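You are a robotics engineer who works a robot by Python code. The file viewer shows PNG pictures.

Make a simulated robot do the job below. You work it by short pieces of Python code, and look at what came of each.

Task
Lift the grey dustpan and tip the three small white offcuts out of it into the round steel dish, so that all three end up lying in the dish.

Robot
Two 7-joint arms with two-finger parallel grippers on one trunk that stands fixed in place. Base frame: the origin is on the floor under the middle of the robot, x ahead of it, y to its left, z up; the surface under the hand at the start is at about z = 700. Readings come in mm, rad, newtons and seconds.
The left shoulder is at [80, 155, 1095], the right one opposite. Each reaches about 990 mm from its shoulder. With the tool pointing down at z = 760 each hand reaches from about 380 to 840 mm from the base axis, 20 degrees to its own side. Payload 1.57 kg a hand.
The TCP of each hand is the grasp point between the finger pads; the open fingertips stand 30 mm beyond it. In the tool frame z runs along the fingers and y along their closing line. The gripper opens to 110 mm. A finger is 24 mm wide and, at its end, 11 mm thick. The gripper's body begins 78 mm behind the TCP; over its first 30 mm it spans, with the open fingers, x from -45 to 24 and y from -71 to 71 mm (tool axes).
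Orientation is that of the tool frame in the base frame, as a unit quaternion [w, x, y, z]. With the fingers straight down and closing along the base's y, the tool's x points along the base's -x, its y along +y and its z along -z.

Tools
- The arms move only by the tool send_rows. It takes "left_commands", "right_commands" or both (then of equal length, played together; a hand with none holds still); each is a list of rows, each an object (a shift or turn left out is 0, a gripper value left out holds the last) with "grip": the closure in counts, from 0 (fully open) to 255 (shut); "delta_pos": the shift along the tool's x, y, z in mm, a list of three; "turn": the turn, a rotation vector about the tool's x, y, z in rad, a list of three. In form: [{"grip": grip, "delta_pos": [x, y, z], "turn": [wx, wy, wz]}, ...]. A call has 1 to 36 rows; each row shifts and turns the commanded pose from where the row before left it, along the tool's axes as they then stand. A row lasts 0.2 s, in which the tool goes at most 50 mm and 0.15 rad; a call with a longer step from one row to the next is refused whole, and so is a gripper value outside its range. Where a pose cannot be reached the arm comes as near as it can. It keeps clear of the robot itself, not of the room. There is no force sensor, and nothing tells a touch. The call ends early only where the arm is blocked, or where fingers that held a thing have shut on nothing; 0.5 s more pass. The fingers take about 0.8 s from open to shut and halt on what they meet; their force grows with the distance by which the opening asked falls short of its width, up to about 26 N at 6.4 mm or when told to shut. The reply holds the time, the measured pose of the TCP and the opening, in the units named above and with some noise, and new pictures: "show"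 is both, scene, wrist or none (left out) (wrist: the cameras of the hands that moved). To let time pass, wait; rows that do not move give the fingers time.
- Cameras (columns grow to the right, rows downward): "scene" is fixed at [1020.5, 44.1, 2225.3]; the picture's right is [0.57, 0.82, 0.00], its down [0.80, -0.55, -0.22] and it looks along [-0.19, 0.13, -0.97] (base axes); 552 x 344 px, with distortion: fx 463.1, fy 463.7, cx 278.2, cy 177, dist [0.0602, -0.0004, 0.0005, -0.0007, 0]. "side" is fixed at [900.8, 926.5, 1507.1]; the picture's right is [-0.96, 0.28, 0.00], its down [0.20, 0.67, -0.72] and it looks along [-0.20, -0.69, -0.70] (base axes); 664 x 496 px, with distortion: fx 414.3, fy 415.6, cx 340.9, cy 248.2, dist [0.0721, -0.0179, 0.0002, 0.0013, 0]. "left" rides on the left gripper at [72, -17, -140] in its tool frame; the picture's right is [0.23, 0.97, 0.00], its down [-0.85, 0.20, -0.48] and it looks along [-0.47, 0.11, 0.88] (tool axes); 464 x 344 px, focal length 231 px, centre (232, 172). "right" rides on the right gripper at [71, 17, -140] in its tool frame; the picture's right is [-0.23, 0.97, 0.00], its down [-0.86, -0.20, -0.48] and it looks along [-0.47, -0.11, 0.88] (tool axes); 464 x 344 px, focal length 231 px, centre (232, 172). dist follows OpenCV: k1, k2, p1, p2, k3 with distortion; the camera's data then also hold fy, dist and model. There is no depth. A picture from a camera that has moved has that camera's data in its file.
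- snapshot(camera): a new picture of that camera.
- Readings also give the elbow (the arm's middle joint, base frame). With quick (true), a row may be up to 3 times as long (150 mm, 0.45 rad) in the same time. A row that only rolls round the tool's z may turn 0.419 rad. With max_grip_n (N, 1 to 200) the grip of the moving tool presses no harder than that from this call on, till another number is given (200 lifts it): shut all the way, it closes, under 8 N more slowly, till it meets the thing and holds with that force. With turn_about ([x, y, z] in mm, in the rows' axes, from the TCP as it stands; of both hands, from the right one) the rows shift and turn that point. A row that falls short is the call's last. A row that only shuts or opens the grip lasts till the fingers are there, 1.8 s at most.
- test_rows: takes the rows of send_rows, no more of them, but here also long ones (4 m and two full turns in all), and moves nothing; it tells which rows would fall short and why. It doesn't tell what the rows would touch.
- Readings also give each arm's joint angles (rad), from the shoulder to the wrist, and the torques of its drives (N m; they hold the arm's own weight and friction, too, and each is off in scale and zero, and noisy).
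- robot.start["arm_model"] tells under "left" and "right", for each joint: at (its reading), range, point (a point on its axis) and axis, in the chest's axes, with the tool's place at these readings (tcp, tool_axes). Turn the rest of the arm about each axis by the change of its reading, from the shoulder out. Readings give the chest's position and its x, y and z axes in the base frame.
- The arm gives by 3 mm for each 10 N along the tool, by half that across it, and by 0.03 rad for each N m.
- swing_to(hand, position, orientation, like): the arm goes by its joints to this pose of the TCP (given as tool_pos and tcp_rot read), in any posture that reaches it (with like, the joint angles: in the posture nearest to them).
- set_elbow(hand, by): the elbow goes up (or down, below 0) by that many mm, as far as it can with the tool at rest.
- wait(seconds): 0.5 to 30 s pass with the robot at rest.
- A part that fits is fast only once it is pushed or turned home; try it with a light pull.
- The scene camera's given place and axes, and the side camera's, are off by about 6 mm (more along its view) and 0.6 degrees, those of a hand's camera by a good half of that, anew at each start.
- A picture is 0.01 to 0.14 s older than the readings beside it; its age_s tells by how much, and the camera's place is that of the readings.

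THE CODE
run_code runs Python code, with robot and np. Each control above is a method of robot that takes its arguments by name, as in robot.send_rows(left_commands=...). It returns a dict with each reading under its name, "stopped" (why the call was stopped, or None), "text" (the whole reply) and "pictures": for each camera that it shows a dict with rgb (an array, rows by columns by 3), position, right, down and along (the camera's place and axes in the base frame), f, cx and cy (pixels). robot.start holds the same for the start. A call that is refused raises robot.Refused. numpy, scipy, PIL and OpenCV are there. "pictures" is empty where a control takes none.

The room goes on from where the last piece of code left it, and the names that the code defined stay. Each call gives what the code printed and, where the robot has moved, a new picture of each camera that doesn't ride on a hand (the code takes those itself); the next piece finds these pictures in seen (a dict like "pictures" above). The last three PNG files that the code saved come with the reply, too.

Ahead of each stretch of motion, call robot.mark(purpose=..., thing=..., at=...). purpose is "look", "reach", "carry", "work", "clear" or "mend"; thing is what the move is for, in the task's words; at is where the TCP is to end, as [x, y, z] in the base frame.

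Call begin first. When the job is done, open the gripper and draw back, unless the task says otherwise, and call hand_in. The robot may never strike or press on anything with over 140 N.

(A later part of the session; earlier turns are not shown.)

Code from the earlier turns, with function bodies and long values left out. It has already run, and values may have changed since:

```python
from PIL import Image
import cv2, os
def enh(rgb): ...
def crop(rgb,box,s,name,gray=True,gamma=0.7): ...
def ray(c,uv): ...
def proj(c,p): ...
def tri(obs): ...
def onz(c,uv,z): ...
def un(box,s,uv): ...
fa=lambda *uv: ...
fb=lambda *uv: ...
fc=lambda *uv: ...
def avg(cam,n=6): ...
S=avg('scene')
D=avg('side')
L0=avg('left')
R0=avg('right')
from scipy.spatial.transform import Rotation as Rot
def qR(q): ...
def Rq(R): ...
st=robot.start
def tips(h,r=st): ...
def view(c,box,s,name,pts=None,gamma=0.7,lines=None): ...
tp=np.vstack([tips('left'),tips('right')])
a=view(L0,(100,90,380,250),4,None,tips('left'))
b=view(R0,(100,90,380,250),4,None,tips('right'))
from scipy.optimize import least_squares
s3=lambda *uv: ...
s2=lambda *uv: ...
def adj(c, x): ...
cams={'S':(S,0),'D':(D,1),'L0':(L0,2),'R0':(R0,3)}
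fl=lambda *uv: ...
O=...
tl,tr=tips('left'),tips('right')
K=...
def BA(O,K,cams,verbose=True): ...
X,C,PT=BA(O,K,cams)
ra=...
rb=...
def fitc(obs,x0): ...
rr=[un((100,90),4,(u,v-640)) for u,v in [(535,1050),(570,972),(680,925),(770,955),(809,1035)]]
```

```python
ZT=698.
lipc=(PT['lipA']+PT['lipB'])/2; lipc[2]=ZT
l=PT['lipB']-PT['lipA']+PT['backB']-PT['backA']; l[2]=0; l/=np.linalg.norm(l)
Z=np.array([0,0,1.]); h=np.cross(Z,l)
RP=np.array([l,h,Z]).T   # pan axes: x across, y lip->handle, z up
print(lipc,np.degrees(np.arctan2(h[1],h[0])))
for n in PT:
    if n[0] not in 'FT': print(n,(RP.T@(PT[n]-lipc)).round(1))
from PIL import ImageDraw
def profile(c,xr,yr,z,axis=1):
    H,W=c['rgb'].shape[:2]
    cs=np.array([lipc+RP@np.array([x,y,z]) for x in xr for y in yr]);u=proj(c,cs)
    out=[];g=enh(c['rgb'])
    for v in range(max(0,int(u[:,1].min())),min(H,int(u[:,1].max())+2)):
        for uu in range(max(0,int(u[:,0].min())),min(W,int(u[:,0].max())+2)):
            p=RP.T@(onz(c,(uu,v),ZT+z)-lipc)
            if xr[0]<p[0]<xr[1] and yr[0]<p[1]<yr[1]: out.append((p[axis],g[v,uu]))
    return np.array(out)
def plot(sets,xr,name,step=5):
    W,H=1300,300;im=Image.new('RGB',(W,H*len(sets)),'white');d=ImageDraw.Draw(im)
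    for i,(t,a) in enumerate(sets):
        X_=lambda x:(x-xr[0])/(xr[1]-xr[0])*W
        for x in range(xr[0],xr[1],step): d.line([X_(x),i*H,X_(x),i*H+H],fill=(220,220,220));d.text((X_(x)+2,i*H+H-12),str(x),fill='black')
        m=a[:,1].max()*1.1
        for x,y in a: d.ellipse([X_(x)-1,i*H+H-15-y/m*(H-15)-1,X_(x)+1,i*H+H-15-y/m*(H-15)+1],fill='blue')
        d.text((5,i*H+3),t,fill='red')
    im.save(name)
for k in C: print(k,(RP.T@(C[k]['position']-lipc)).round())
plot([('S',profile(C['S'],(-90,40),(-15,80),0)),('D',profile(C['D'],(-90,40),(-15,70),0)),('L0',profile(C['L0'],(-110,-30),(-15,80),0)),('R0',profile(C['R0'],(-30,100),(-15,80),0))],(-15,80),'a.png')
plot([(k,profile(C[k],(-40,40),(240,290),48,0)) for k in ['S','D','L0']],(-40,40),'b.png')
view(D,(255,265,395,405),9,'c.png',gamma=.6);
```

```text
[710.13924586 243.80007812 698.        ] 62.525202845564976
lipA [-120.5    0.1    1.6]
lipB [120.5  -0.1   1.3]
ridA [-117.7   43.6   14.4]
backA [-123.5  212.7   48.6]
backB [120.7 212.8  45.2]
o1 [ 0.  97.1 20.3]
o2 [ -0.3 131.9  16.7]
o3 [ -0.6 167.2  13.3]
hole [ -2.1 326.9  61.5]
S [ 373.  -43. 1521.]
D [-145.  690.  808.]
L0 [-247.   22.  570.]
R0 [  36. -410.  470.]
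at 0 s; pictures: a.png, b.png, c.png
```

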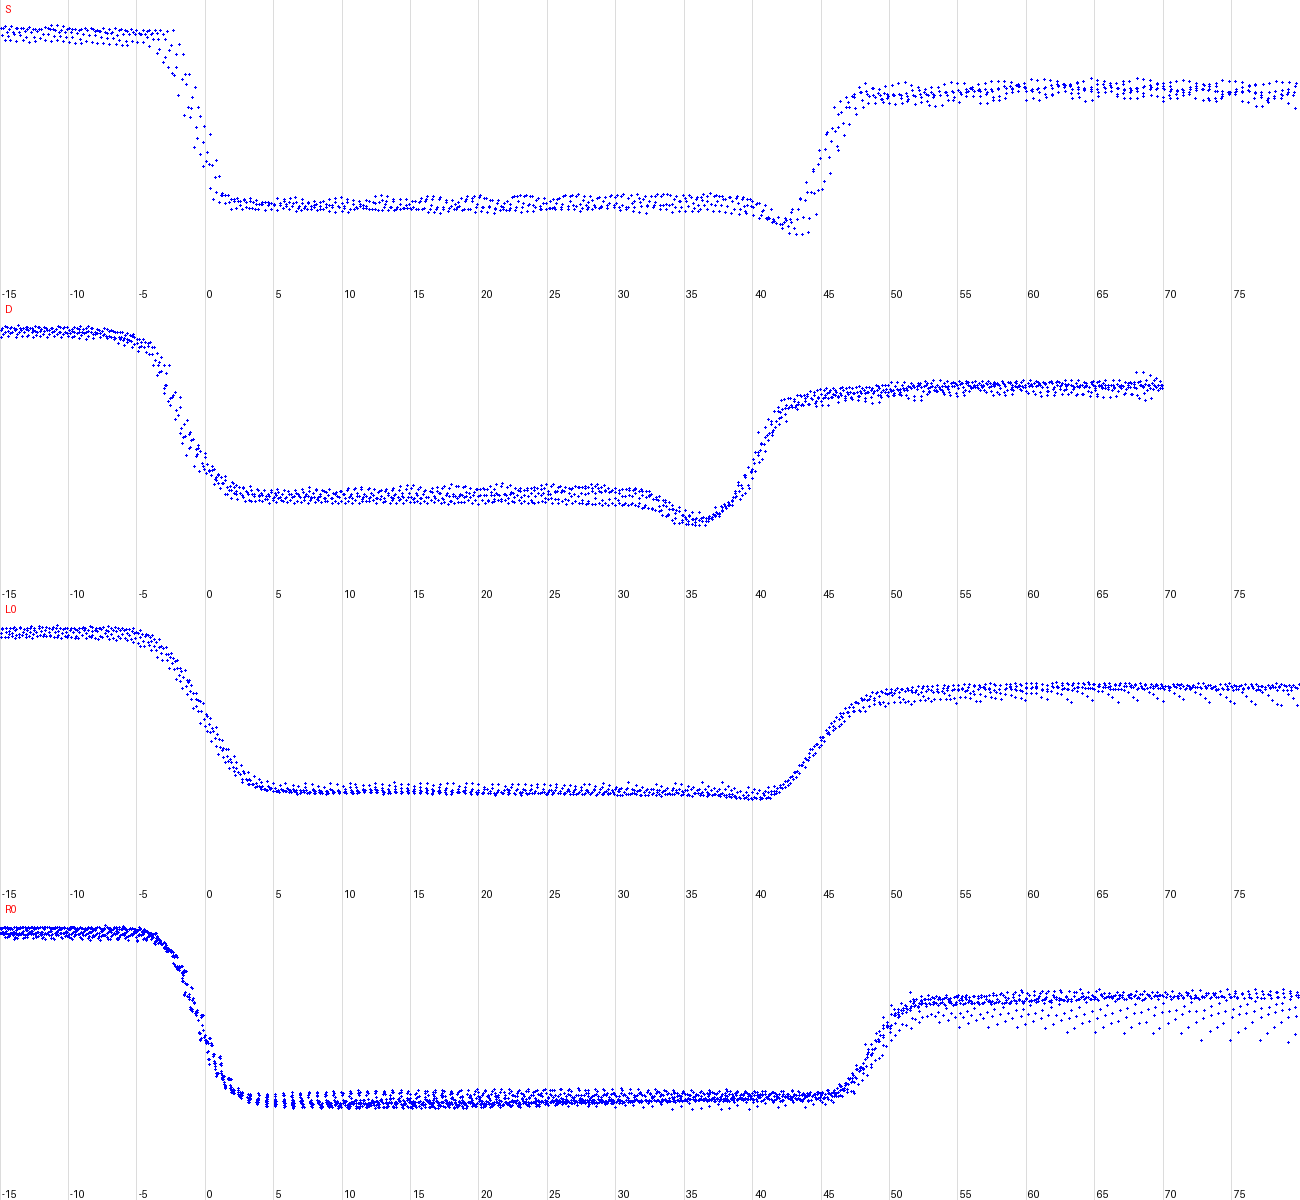

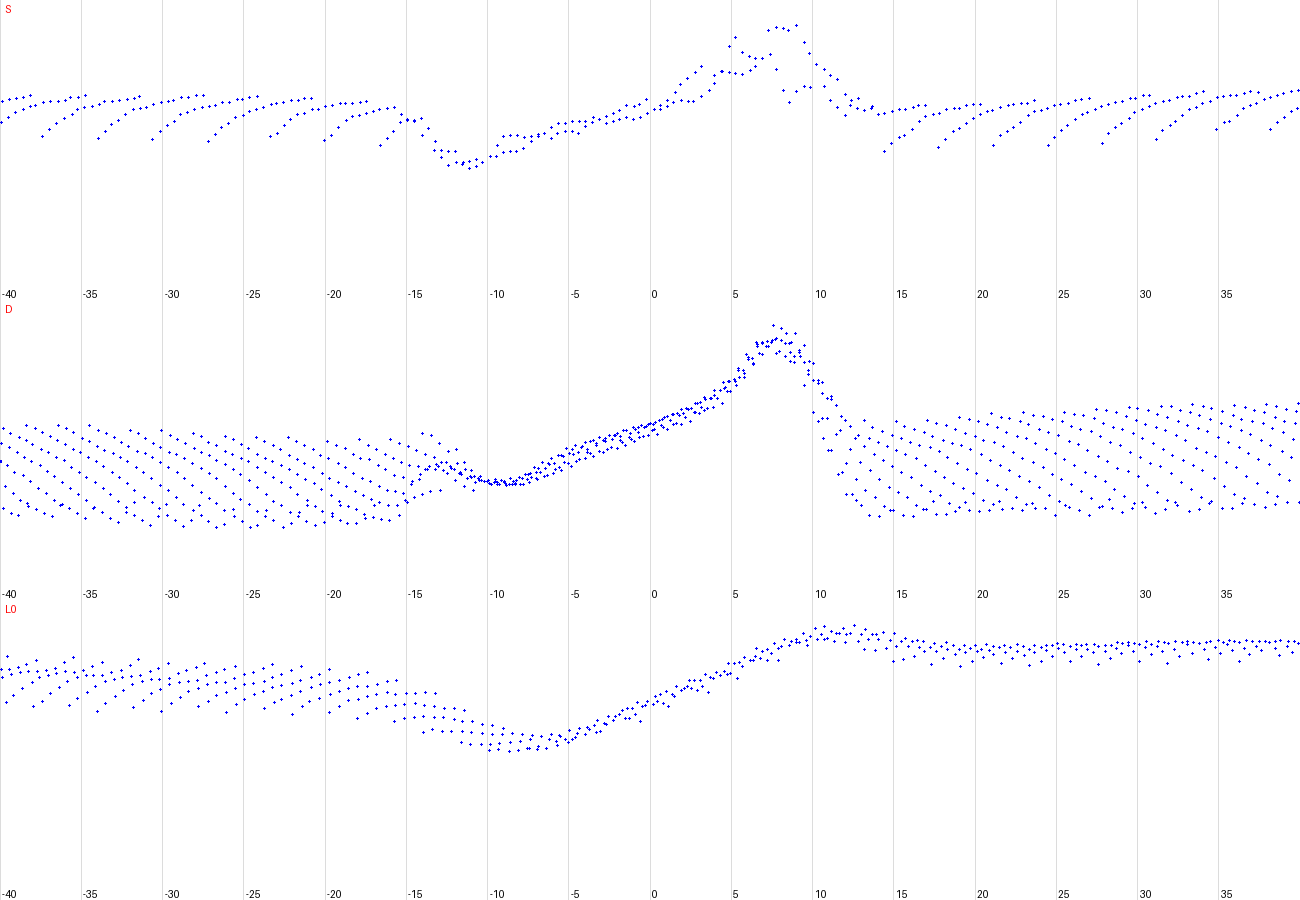

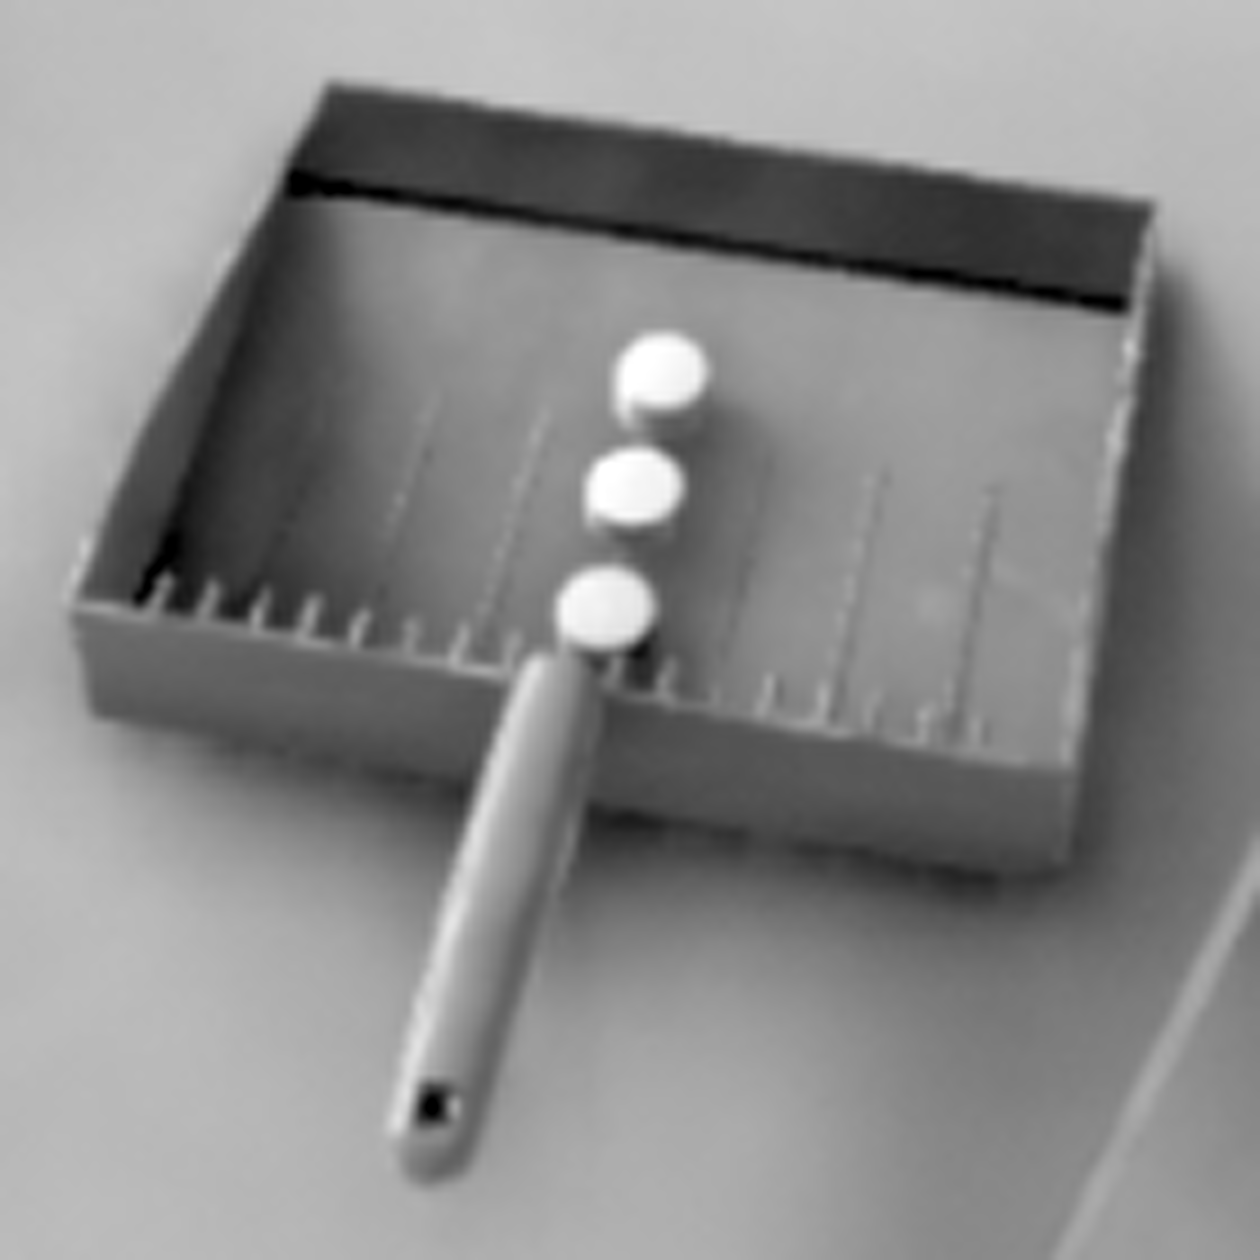

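```python
DISH=np.array([849.8,-124.5,740.3])
for uv in [(218,557),(354,453)]: print('case',onz(C['D'],s2(*uv),ZT))
rad=np.radians
def Rz(a): return Rot.from_euler('z',a,degrees=True).as_matrix()
def Rx(a): return Rot.from_euler('x',a,degrees=True).as_matrix()
def T(R,p): M=np.eye(4);M[:3,:3]=R;M[:3,3]=p;return M
def grasp(phi,th,hp=(0,242,43),beta=6,dz=12):
    e=np.array([0,np.cos(rad(beta)),np.sin(rad(beta))]);lx=np.array([1.,0,0]);n=np.cross(lx,e)
    z0=np.sin(rad(phi))*lx-np.cos(rad(phi))*n
    z=np.cos(rad(th))*z0+np.sin(rad(th))*e
    y=np.cross(z0,-e);x=np.cross(y,z)
    return T(np.array([x,y,z]).T,np.array(hp)-dz*z)
def pan(p,yaw,a): return T(Rz(yaw-90)@Rx(a),p)
def hv(yaw): return np.array([np.cos(rad(yaw)),np.sin(rad(yaw)),0])
PAN0=T(RP,lipc);YAW0=62.5
SH=np.array([79.4,156.3,1094.7])
def wd(M): return np.linalg.norm(M[:3,3]-243*M[:3,2]-SH)
for phi in (25,30,35):
  for th in (5,12,20):
    G=grasp(phi,th)
    low=min((G@np.array([x,y,30,1]))[2] for x in(-12,12) for y in(-33,33))
    print(phi,th,'grasp',round(wd(PAN0@G)),'low',round(low,1))
    for yaw in (50,62,75): print('    ',yaw,[round(wd(pan(DISH+25*hv(yaw)+8*Z,yaw,a)@G)) for a in (0,15,30,45,60,75,90,105)])
AM=st['arm_model']
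def fk(hand,q,allp=False):
    m=AM[hand];M=np.eye(4);ps=[]
    for i in range(7):
        a=np.array(m['axis'][i]);a/=np.linalg.norm(a);p=np.array(m['point'][i])
        ps.append(M@np.r_[p,1])
        R=Rot.from_rotvec(a*(q[i]-m['at'][i])).as_matrix();M=M@T(R,p-R@p)
    CH=T(np.array(st['chest axes']).T,st['chest position'])
    E=CH@M@T(np.array(m['tool_axes']).T,m['tcp'])
    return (E,[(CH@p)[:3] for p in ps]) if allp else E
for q4 in (0.035,0.15,0.25,0.35,0.5,0.7,0.9):
    q=np.array(st['left_joint angles']);q[3]=q4;print(q4,round(wd(fk('left',q)),1))
```

```text
case [1263.7   70.4  698. ]
case [1098.6  -89.9  698. ]
25 5 grasp 710 low 10.9
     50 [835, 788, 745, 710, 686, 676, 681, 701]
     62 [784, 751, 726, 710, 706, 714, 732, 760]
     75 [729, 714, 710, 717, 734, 760, 791, 826]
25 12 grasp 689 low 10.2
     50 [819, 776, 738, 707, 688, 682, 691, 712]
     62 [774, 745, 724, 711, 710, 720, 740, 767]
     75 [726, 715, 713, 722, 740, 766, 796, 830]
25 20 grasp 669 low 9.6
     50 [806, 767, 734, 709, 695, 694, 705, 727]
     62 [767, 742, 725, 717, 719, 730, 751, 777]
     75 [727, 719, 721, 731, 750, 775, 804, 834]
30 5 grasp 702 low 9.2
     50 [821, 774, 731, 695, 670, 658, 662, 681]
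     62 [768, 735, 709, 692, 687, 693, 711, 739]
     75 [711, 695, 690, 696, 713, 738, 769, 804]
30 12 grasp 680 low 8.4
     50 [805, 763, 724, 693, 672, 665, 673, 693]
     62 [758, 729, 706, 694, 692, 700, 719, 746]
     75 [709, 696, 694, 702, 720, 745, 775, 808]
30 20 grasp 660 low 8.0
     50 [792, 754, 720, 695, 680, 678, 688, 709]
     62 [751, 727, 709, 700, 701, 712, 731, 757]
     75 [710, 702, 703, 712, 730, 755, 783, 814]
35 5 grasp 695 low 7.6
     50 [808, 762, 718, 682, 655, 642, 645, 662]
     62 [753, 720, 693, 675, 669, 674, 691, 718]
     75 [695, 678, 672, 677, 692, 717, 748, 782]
35 12 grasp 674 low 7.0
     50 [793, 750, 711, 679, 658, 650, 656, 675]
     62 [743, 714, 691, 677, 674, 682, 700, 726]
     75 [693, 680, 676, 683, 700, 724, 754, 787]
35 20 grasp 654 low 6.5
     50 [780, 742, 708, 682, 667, 663, 672, 692]
     62 [737, 712, 694, 684, 684, 694, 713, 738]
     75 [695, 686, 686, 695, 712, 735, 763, 793]
0.035 741.1
0.15 743.6
0.25 743.7
0.35 742.0
0.5 736.0
0.7 721.6
0.9 700.0
at 0 s; pictures: none, as the robot has not moved
```

```python
def pose(r,hand): return T(qR(r[hand+'_tcp_rot']),np.array(r[hand+'_tool_pos'],float))
def interp(A,B,s):
    rv=Rot.from_matrix(A[:3,:3].T@B[:3,:3]).as_rotvec()
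    return T(A[:3,:3]@Rot.from_rotvec(rv*s).as_matrix(),A[:3,3]*(1-s)+B[:3,3]*s)
def rows(A,poses,grips=None):
    out=[]
    for i,B in enumerate(poses):
        d=np.linalg.inv(A)@B
        r={'delta_pos':d[:3,3].tolist(),'turn':Rot.from_matrix(d[:3,:3]).as_rotvec().tolist()}
        if grips is not None and grips[i] is not None: r['grip']=int(grips[i])
        out.append(r);A=B
    return out
def ease(n): t=np.arange(1,n+1)/n; return t*t*(3-2*t)
def mx(rs): return round(max(np.linalg.norm(r['delta_pos']) for r in rs),1),round(max(np.linalg.norm(r['turn']) for r in rs),3)
def sh(M,v): M=M.copy();M[:3,3]+=v;return M
G=grasp(30,12)
GR=PAN0@G; PRE=sh(GR,-75*GR[:3,2])
CL=pose(st,'left');CR=pose(st,'right')
def yawf(a): return np.interp(a,[20,100],[74,50])
def pour(a,back=25,side=0,up=9):
    y=yawf(a);return pan(DISH+back*hv(y)+side*hv(y-90)+up*Z,y,a)
path=[PRE,GR,sh(GR,70*Z),pour(0,40,0,25)@G]+[pour(a)@G for a in (15,30,45,60,75,90,105,75,45,15)]+[sh(GR,60*Z),GR,PRE]
r=robot.test_rows(left_commands=rows(CL,path));print(r['text'])
u=np.array([0.45,0.893,0]);zt=np.sin(rad(28))*u-np.cos(rad(28))*Z;yt=np.cross(Z,u);yt/=np.linalg.norm(yt);zt/=np.linalg.norm(zt)
RW=T(np.array([np.cross(yt,zt),yt,zt]).T,[670,-460,1020])
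r=robot.test_rows(right_commands=rows(CR,[RW]));print(r['text'])
print(GR.round(3),PRE[:3,3])
```

```text
left hand would fall short: row 8, 9, 10, 11, 12, 13 (row 8: the arm would meet the other arm; short by 54.0 mm and 0.227 rad; another posture of the arm reaches the last pose)
every row is in reach
[[ -0.348  -0.744   0.57  814.946]
 [ -0.894   0.446   0.036 458.069]
 [ -0.281  -0.497  -0.821 750.849]
 [  0.      0.      0.      1.   ]] [772.18398053 455.34140851 812.40329035]
at 0 s; pictures: scene, side
```

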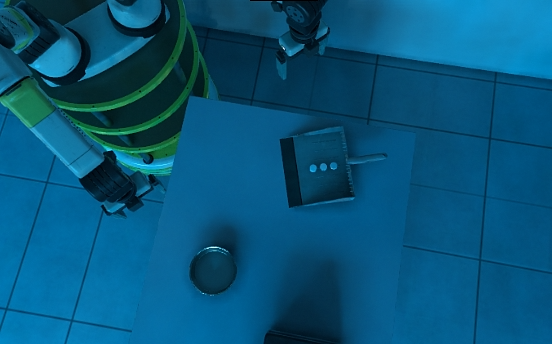

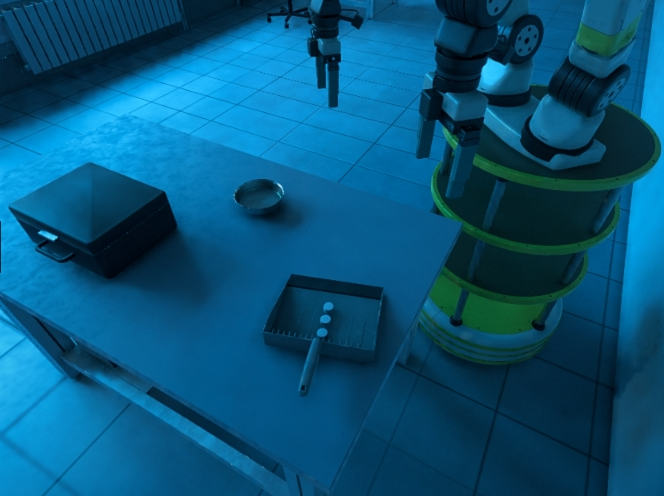

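```python
r=robot.test_rows(left_commands=rows(CL,path),right_commands=rows(CR,[RW]*len(path)));print(r['text']);print(r.keys())
```

```text
every row is in reach
dict_keys(['stopped', 'text', 'every row is in reach', 'pictures'])
at 0 s; pictures: scene, side
```

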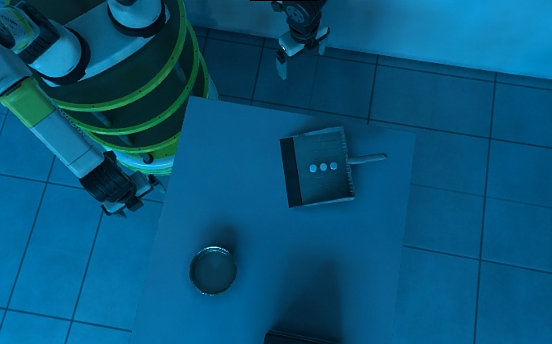

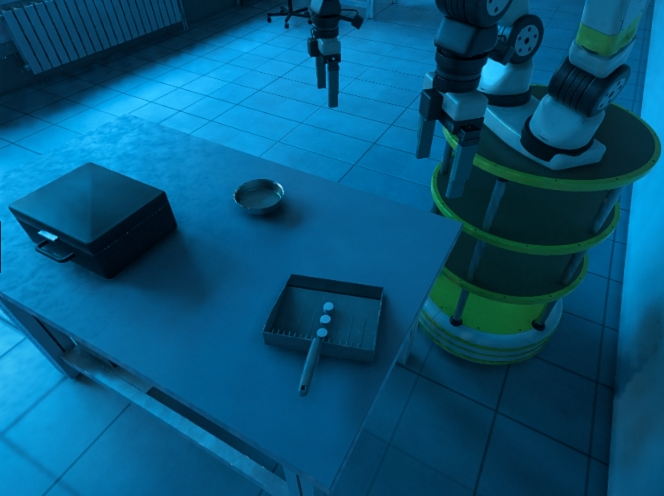

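```python
n=15;s=ease(n)
lr=rows(CL,[interp(CL,PRE,k) for k in s],[min(146,int(146*(i+1)/9)) for i in range(n)])
rr_=rows(CR,[interp(CR,RW,k) for k in s]);print(mx(lr),mx(rr_))
assert mx(lr)[1]<.15 and mx(rr_)[1]<.15
robot.mark(purpose='reach',thing='grey dustpan (its handle; the right arm makes room at the dish)',at=GR[:3,3].round().tolist())
r1=robot.send_rows(left_commands=lr,right_commands=rr_);print(r1['text'])
CL=PRE;CR=RW
L1=avg('left',4);R1=avg('right',4);D1=avg('side',4);S1=avg('scene',4)
XL=X[12:18];XR=X[18:24]
def W(M,ps): return np.array([(M@np.r_[p,1])[:3] for p in ps])
wire=[[(-120.5,0,1),(120.5,0,1),(122,213,1),(122,213,47),(-122,213,47),(-122,213,1),(-120.5,0,1)],[(0,213,40),(0,335,53)],[(-120,42,8.6),(120,42,8.6)]]
circ=lambda c,r:np.array([c+r*hv(a) for a in range(0,361,10)])
view(adj(L1,XL),(0,0,464,344),3,'a.png',pts=np.vstack([W(PAN0,[(0,242,43)]),tips('left',r1)]),lines=[W(PAN0,w) for w in wire])
view(adj(R1,XR),(0,0,464,344),3,'b.png',lines=[circ(DISH,75.7)]+[W(PAN0,w) for w in wire])
view(adj(D1,X[6:12]),(255,265,415,425),7,'c.png',pts=tips('left',r1));
```

```text
(np.float64(37.7), np.float64(0.126)) (np.float64(31.0), np.float64(0.12))
time_s: 4.2
left_tool_pos: [772.2, 457.4, 813.0]
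left_tcp_rot: [0.264, -0.505, 0.81, -0.143]
left_finger_gap: 47.0
left_joint angles: [0.546, 0.995, 0.075, 1.344, 0.436, 0.199, 0.138]
left_joint torques: [-1.87, -25.71, 2.64, -7.02, -0.01, -0.21, 0.17]
left_elbow: [384.6, 360.0, 1245.2]
right_tool_pos: [667.7, -460.6, 1021.4]
right_tcp_rot: [0.204, -0.509, 0.827, 0.127]
right_finger_gap: 110.1
right_joint angles: [0.77, 0.812, 0.323, 1.002, 0.119, 1.314, -1.7]
right_joint torques: [-2.8, -35.22, 4.81, -5.13, 0.86, 0.44, 0.01]
right_elbow: [312.9, -399.8, 1302.9]
left joints allow a turn about the tool's z of: [4.363, -3.491]
right joints allow a turn about the tool's z of: [5.061, -1.571]
chest position: [83.9, -0.6, 1094.3]
chest axes: [[1.0, 0.0, -0.0037], [0.0, 1.0, 0.0002], [0.0037, -0.0002, 1.0]]
at 4 s; pictures: scene, side, a.png, b.png, c.png
```

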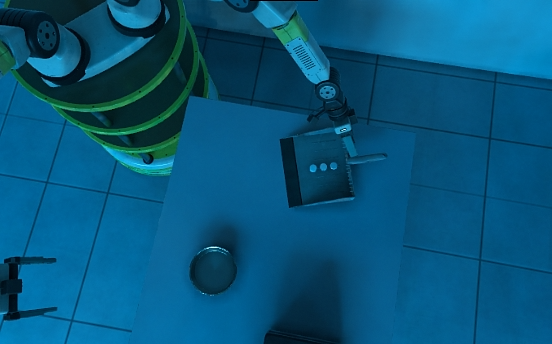

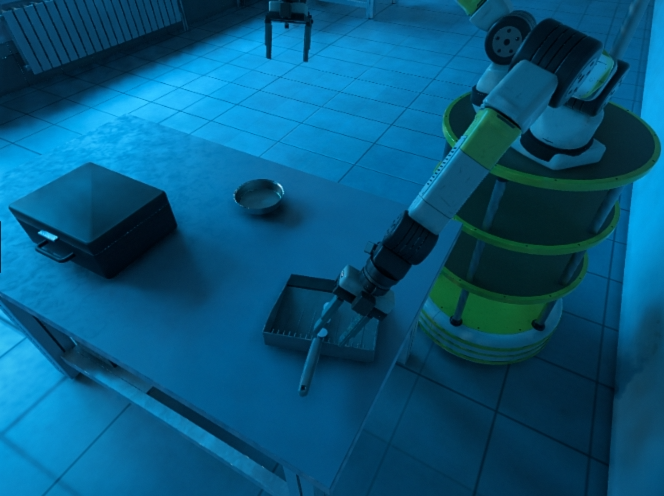

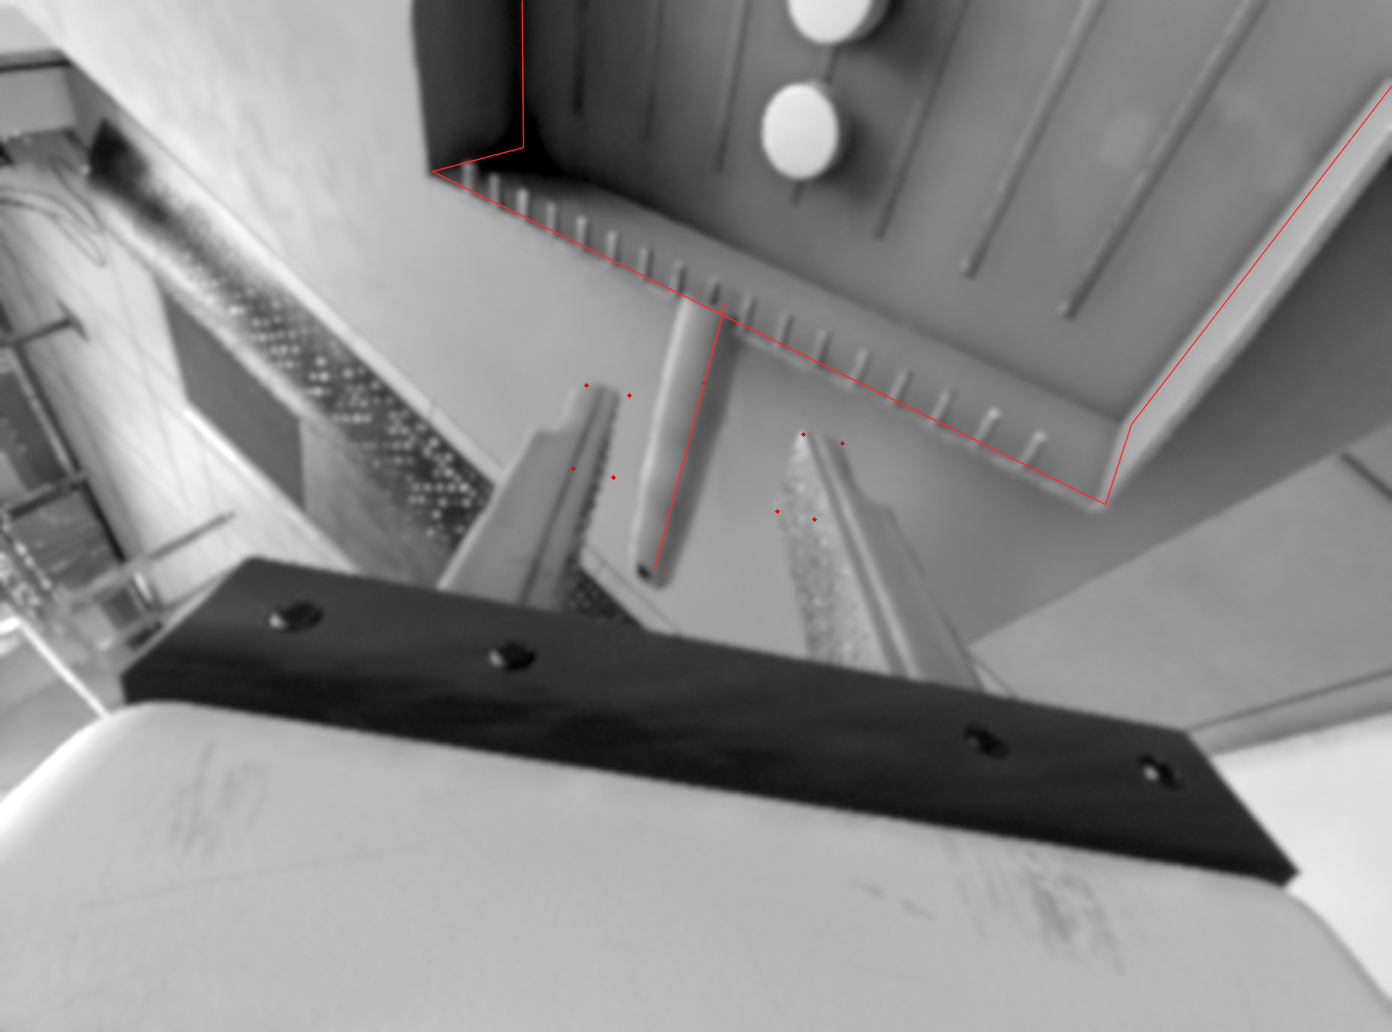

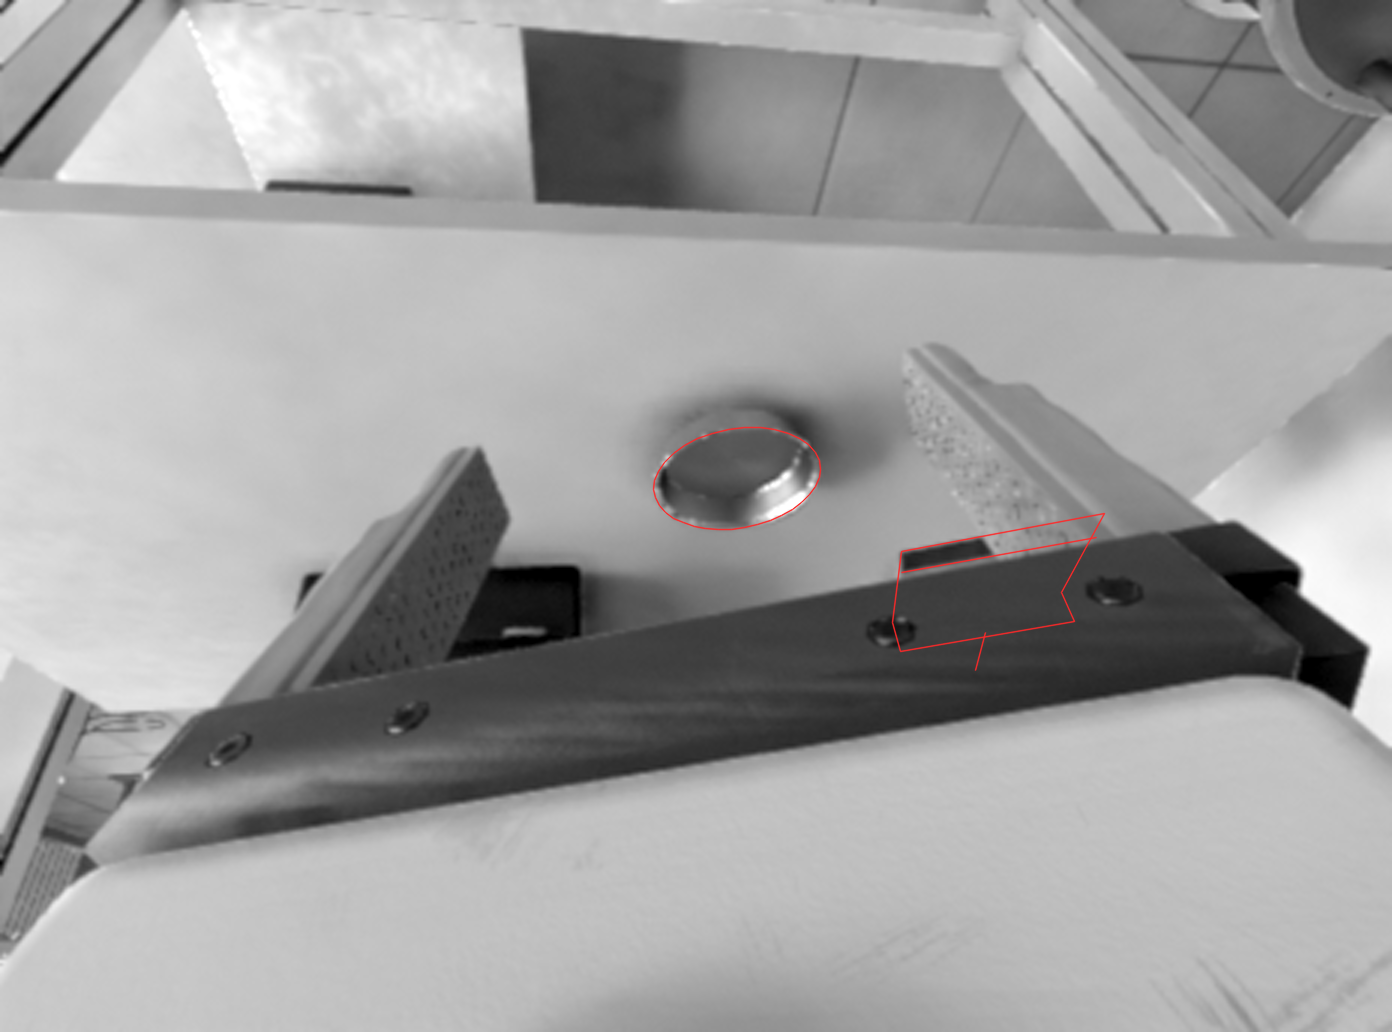

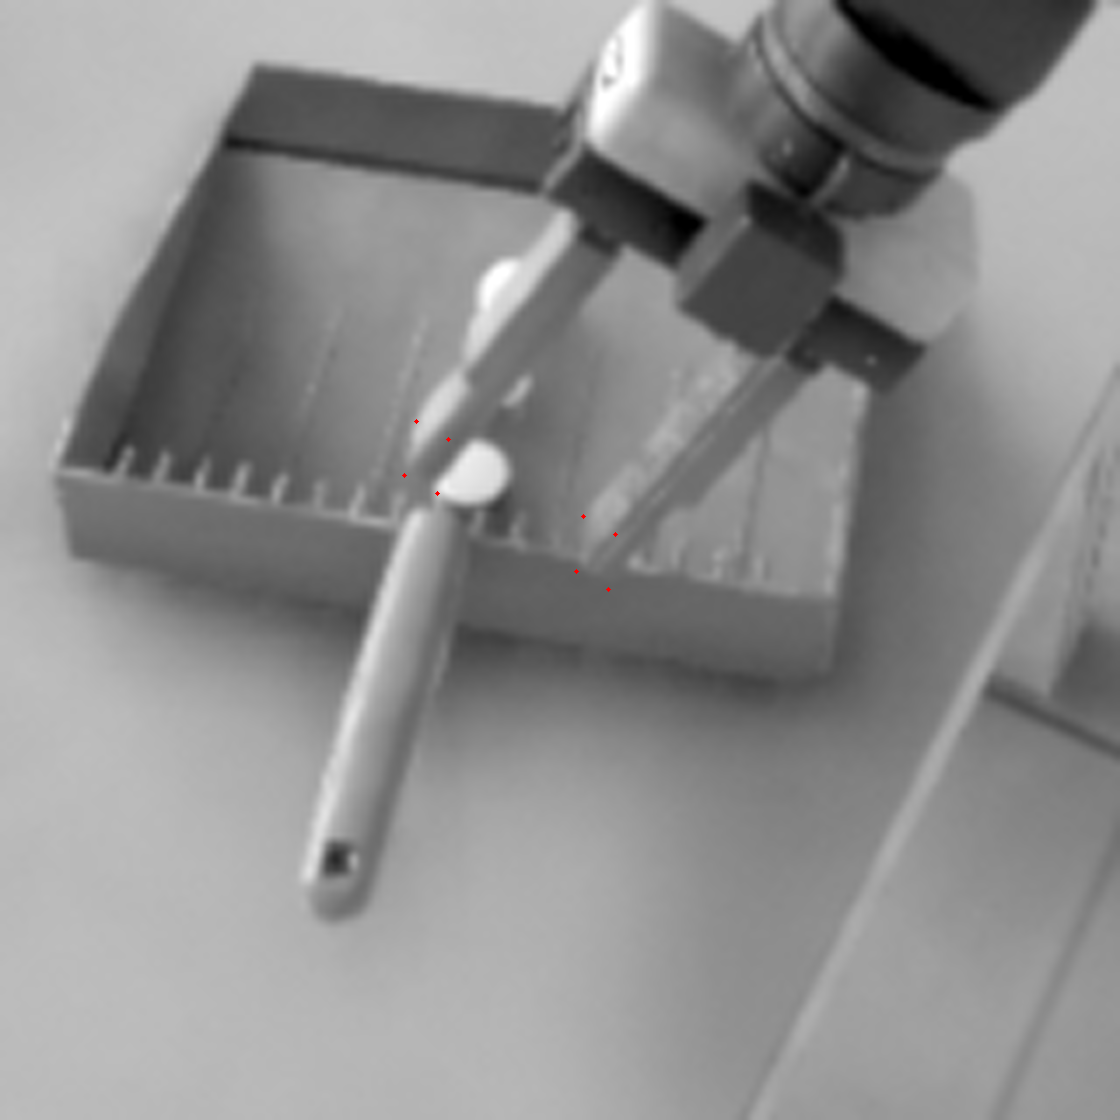

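```python
def rect(c,M,xr,yr,s=6):
    xs=np.arange(xr[0],xr[1],1/s);ys=np.arange(yr[0],yr[1],1/s)
    gx,gy=np.meshgrid(xs,ys);p=np.c_[gx.ravel(),gy.ravel(),0*gx.ravel(),0*gx.ravel()+1]@M.T
    uv=proj(c,p[:,:3]).astype(np.float32)
    g=cv2.remap(enh(c['rgb']).astype(np.float32),uv[:,0].reshape(gx.shape),uv[:,1].reshape(gx.shape),cv2.INTER_CUBIC)
    a=np.dstack([(np.clip((g-g.min())/(g.max()-g.min()),0,1)*255).astype(np.uint8)]*3).copy()
    for x in (-12,0,12): a[::8,int((x-xr[0])*s)]=(255,0,0)
    for y in range(-40,100,20): a[int((y-yr[0])*s),::8]=(0,255,0) if y==0 else (255,0,0)
    return a
out=[]
for c in (C['S'],C['D'],C['L0'],adj(L1,XL)):
    p0=W(PAN0,[(-1,250,46)])[0];e=RP@np.array([0,np.cos(rad(5)),np.sin(rad(5))]);v=c['position']-p0;v-=e*(v@e);v/=np.linalg.norm(v)
    out.append(rect(c,T(np.array([np.cross(e,v),e,v]).T,p0),(-28,28),(-55,105)))
Image.fromarray(np.hstack(out)).save('a.png')
```

```text
at 4 s; pictures: a.png
```

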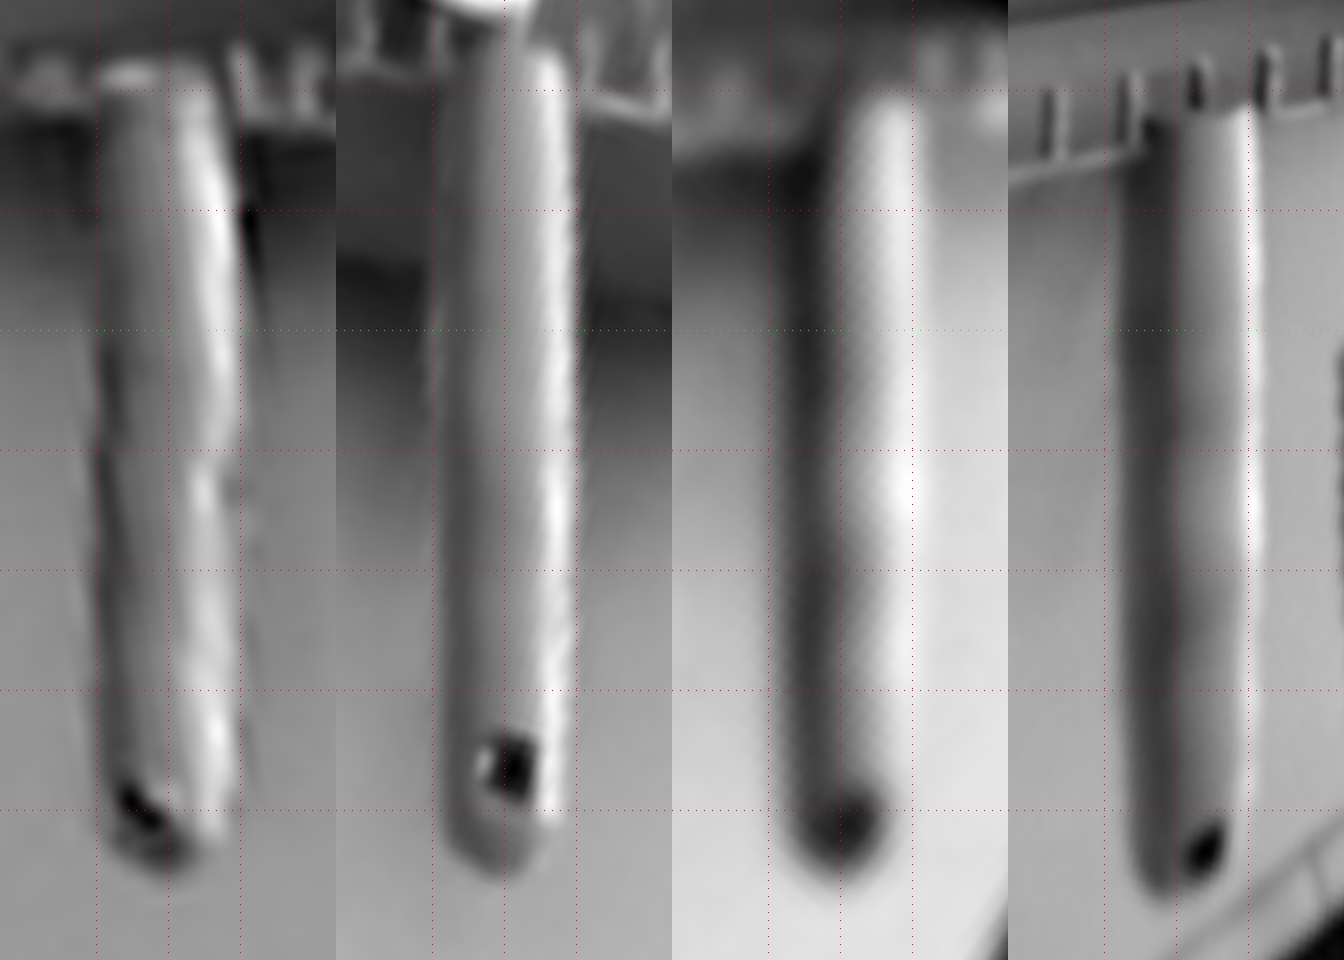

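```python
G=grasp(30,14,hp=(-0.5,247,49),beta=3,dz=8)
GR=PAN0@G
M=pose(r1,'left');print('err',(M[:3,3]-CL[:3,3]).round(1),Rot.from_matrix(M[:3,:3]@CL[:3,:3].T).as_rotvec().round(4))
OFF=np.array([0,-1.2,-0.4])
GRc=sh(GR,OFF)
n=5
lr=rows(CL,[interp(CL,GRc,k) for k in ease(n)])+[{'grip':255}]
robot.mark(purpose='reach',thing='grey dustpan (its handle)',at=GR[:3,3].round().tolist())
r2=robot.send_rows(left_commands=lr);print(r2['text']);CL=GRc
print(GR[:3,3],Rq(GR[:3,:3]))
L2=avg('left',3);D2=avg('side',3)
view(adj(L2,XL),(0,0,464,260),3,'a.png',lines=[W(PAN0,w) for w in wire])
view(adj(D2,X[6:12]),(255,265,415,425),6,'c.png',lines=[W(PAN0,w) for w in wire]);
```

```text
err [0.  2.1 0.6] [ 0.0013 -0.0013 -0.0043]
time_s: 6.6
left_tool_pos: [818.8, 462.6, 754.3]
left_tcp_rot: [0.256, -0.515, 0.805, -0.144]
left_finger_gap: 29.6
left_joint angles: [0.482, 1.22, -0.016, 1.023, 0.443, 0.311, 0.223]
left_joint torques: [-2.42, -27.92, 1.51, -8.3, 0.05, -0.06, 0.29]
left_elbow: [418.0, 346.2, 1163.4]
right_tool_pos: [667.8, -460.6, 1021.0]
right_tcp_rot: [0.204, -0.509, 0.826, 0.127]
right_finger_gap: 110.1
right_joint angles: [0.77, 0.812, 0.323, 1.002, 0.119, 1.314, -1.7]
right_joint torques: [-2.48, -36.08, 4.89, -4.28, 0.89, 0.45, -0.14]
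right_elbow: [312.9, -399.8, 1302.9]
left joints allow a turn about the tool's z of: [4.189, -3.142]
chest position: [84.2, -0.7, 1094.3]
chest axes: [[1.0, 0.0, -0.004], [0.0, 1.0, 0.0002], [0.004, -0.0002, 1.0]]
[819.15372904 462.93631537 753.61190345] [np.float64(0.2557406693752732), np.float64(-0.5169767048346204), np.float64(0.8037282204644233), np.float64(-0.14612578251258912)]
at 7 s; pictures: scene, side, a.png, c.png
```

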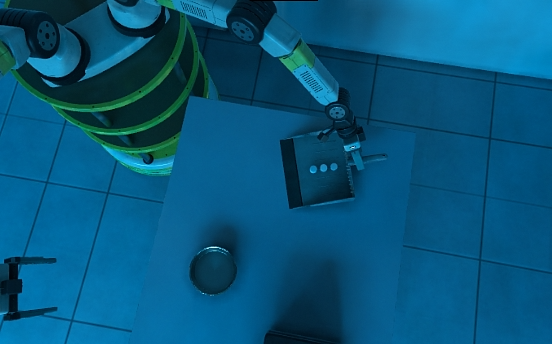

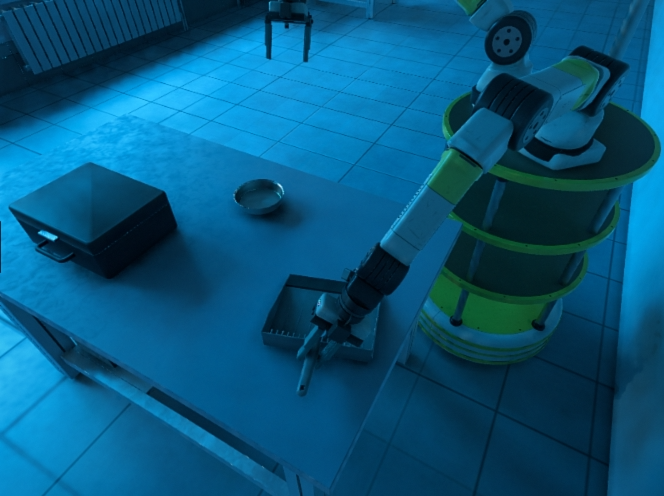

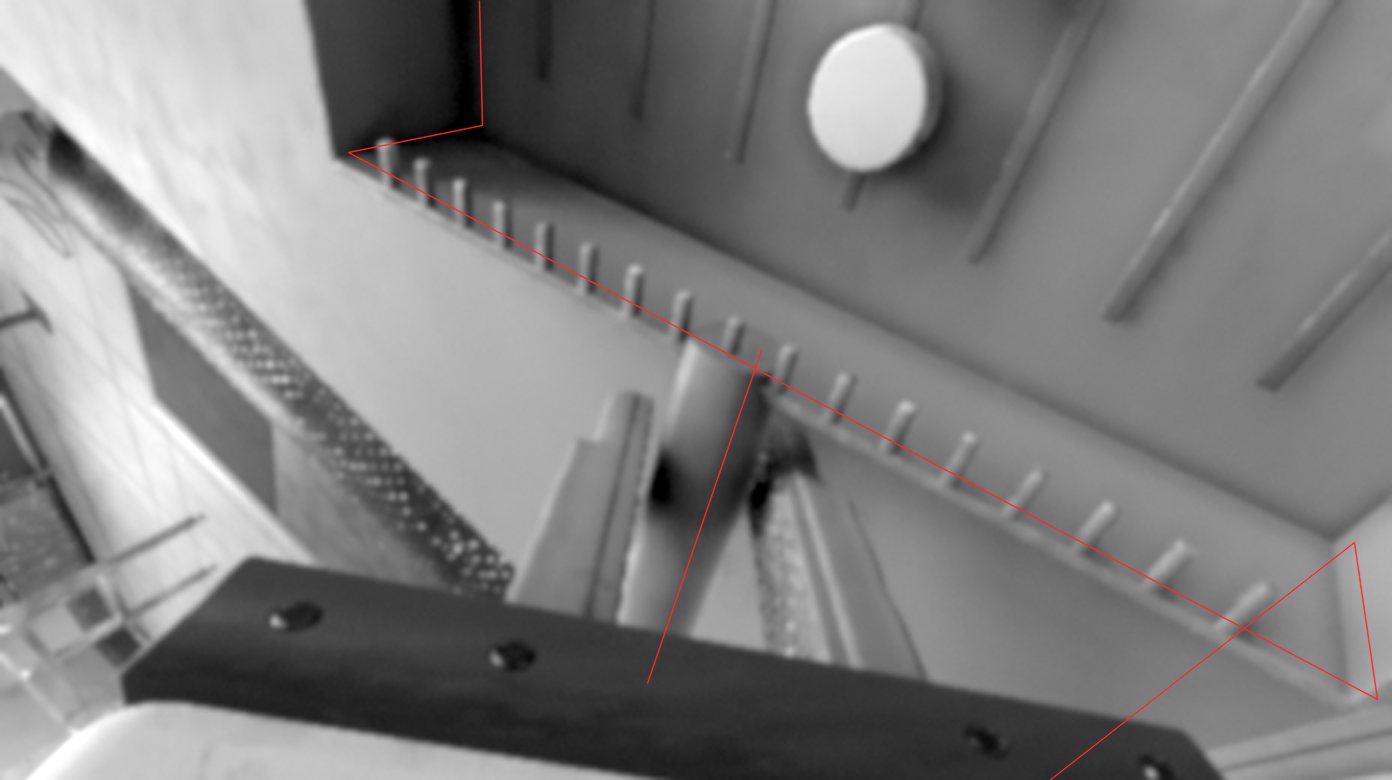

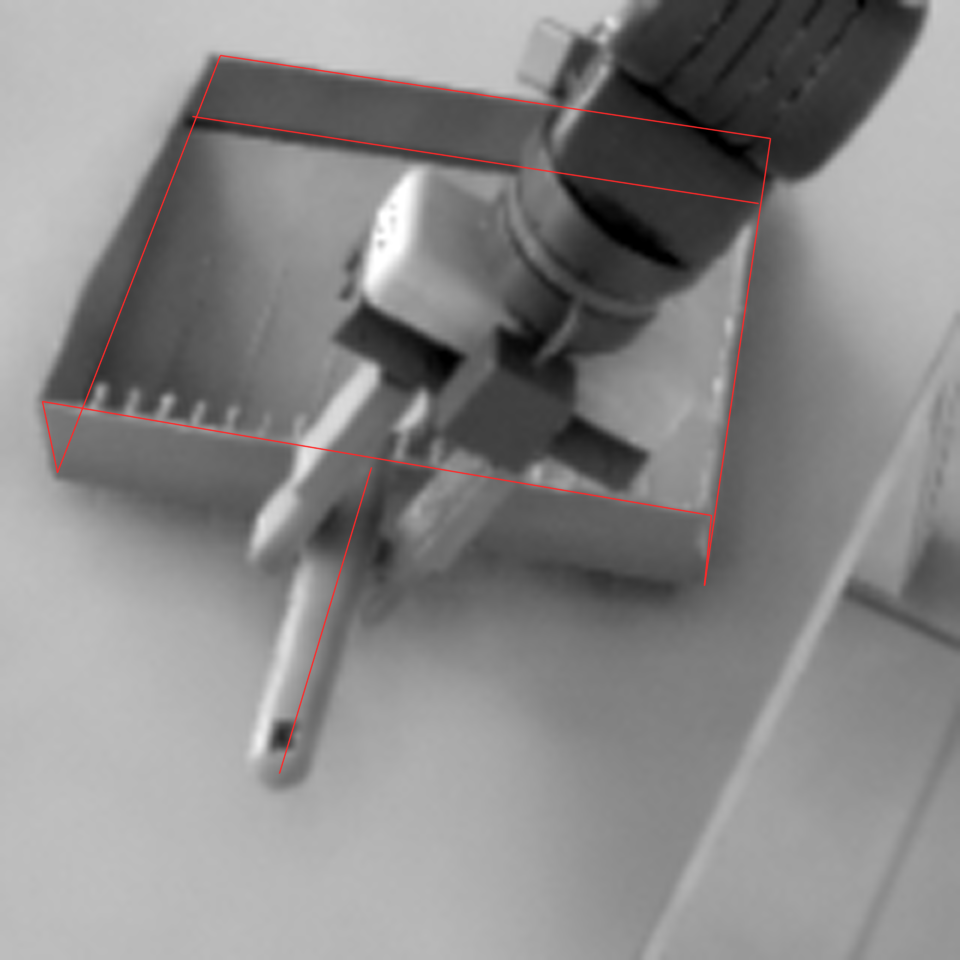

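```python
G2=np.linalg.inv(PAN0)@CL
UP=sh(CL,[0,-12,65])
robot.mark(purpose='carry',thing='grey dustpan',at=(pour(15)@G2)[:3,3].round().tolist())
r3=robot.send_rows(left_commands=rows(CL,[interp(CL,UP,k) for k in ease(5)]),show='wrist');print(r3['text']);CL=UP
L3a=r3['pictures']['left']
D3=avg('side',2);S3=avg('scene',2);R3=avg('right',2)
rr3=robot.snapshot(camera='left');L3=rr3['pictures']['left'];print(rr3['text'])
PN=pose(r3,'left')@np.linalg.inv(pose(r2,'left'))@PAN0
a=view(adj(L3a,XL),(0,0,464,260),3,None,lines=[W(PN,w) for w in wire]);b=view(adj(L3,XL),(0,0,464,260),3,None,lines=[W(PN,w) for w in wire])
Image.fromarray(np.vstack([a,b])).save('a.png')
view(adj(D3,X[6:12]),(245,235,415,405),6,'c.png',lines=[W(PN,w) for w in wire]);
```

```text
time_s: 8.7
left_tool_pos: [818.8, 451.4, 820.1]
left_tcp_rot: [0.253, -0.517, 0.805, -0.146]
left_finger_gap: 27.0
left_joint angles: [0.436, 1.084, -0.054, 1.117, 0.443, 0.354, 0.276]
left_joint torques: [-1.9, -28.18, 1.53, -7.86, 0.16, -0.62, -0.01]
left_elbow: [412.3, 331.0, 1217.2]
right_tool_pos: [667.7, -460.6, 1021.1]
right_tcp_rot: [0.204, -0.509, 0.826, 0.127]
right_finger_gap: 110.1
right_joint angles: [0.77, 0.812, 0.323, 1.004, 0.119, 1.314, -1.7]
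right_joint torques: [-3.01, -35.81, 5.14, -4.79, 0.85, 0.41, -0.02]
right_elbow: [312.9, -399.8, 1302.9]
left joints allow a turn about the tool's z of: [4.189, -3.142]
chest position: [84.2, -0.7, 1094.3]
chest axes: [[1.0, 0.0, -0.004], [0.0, 1.0, 0.0002], [0.004, -0.0002, 1.0]]
taken
at 9 s; pictures: scene, side, a.png, c.png
```

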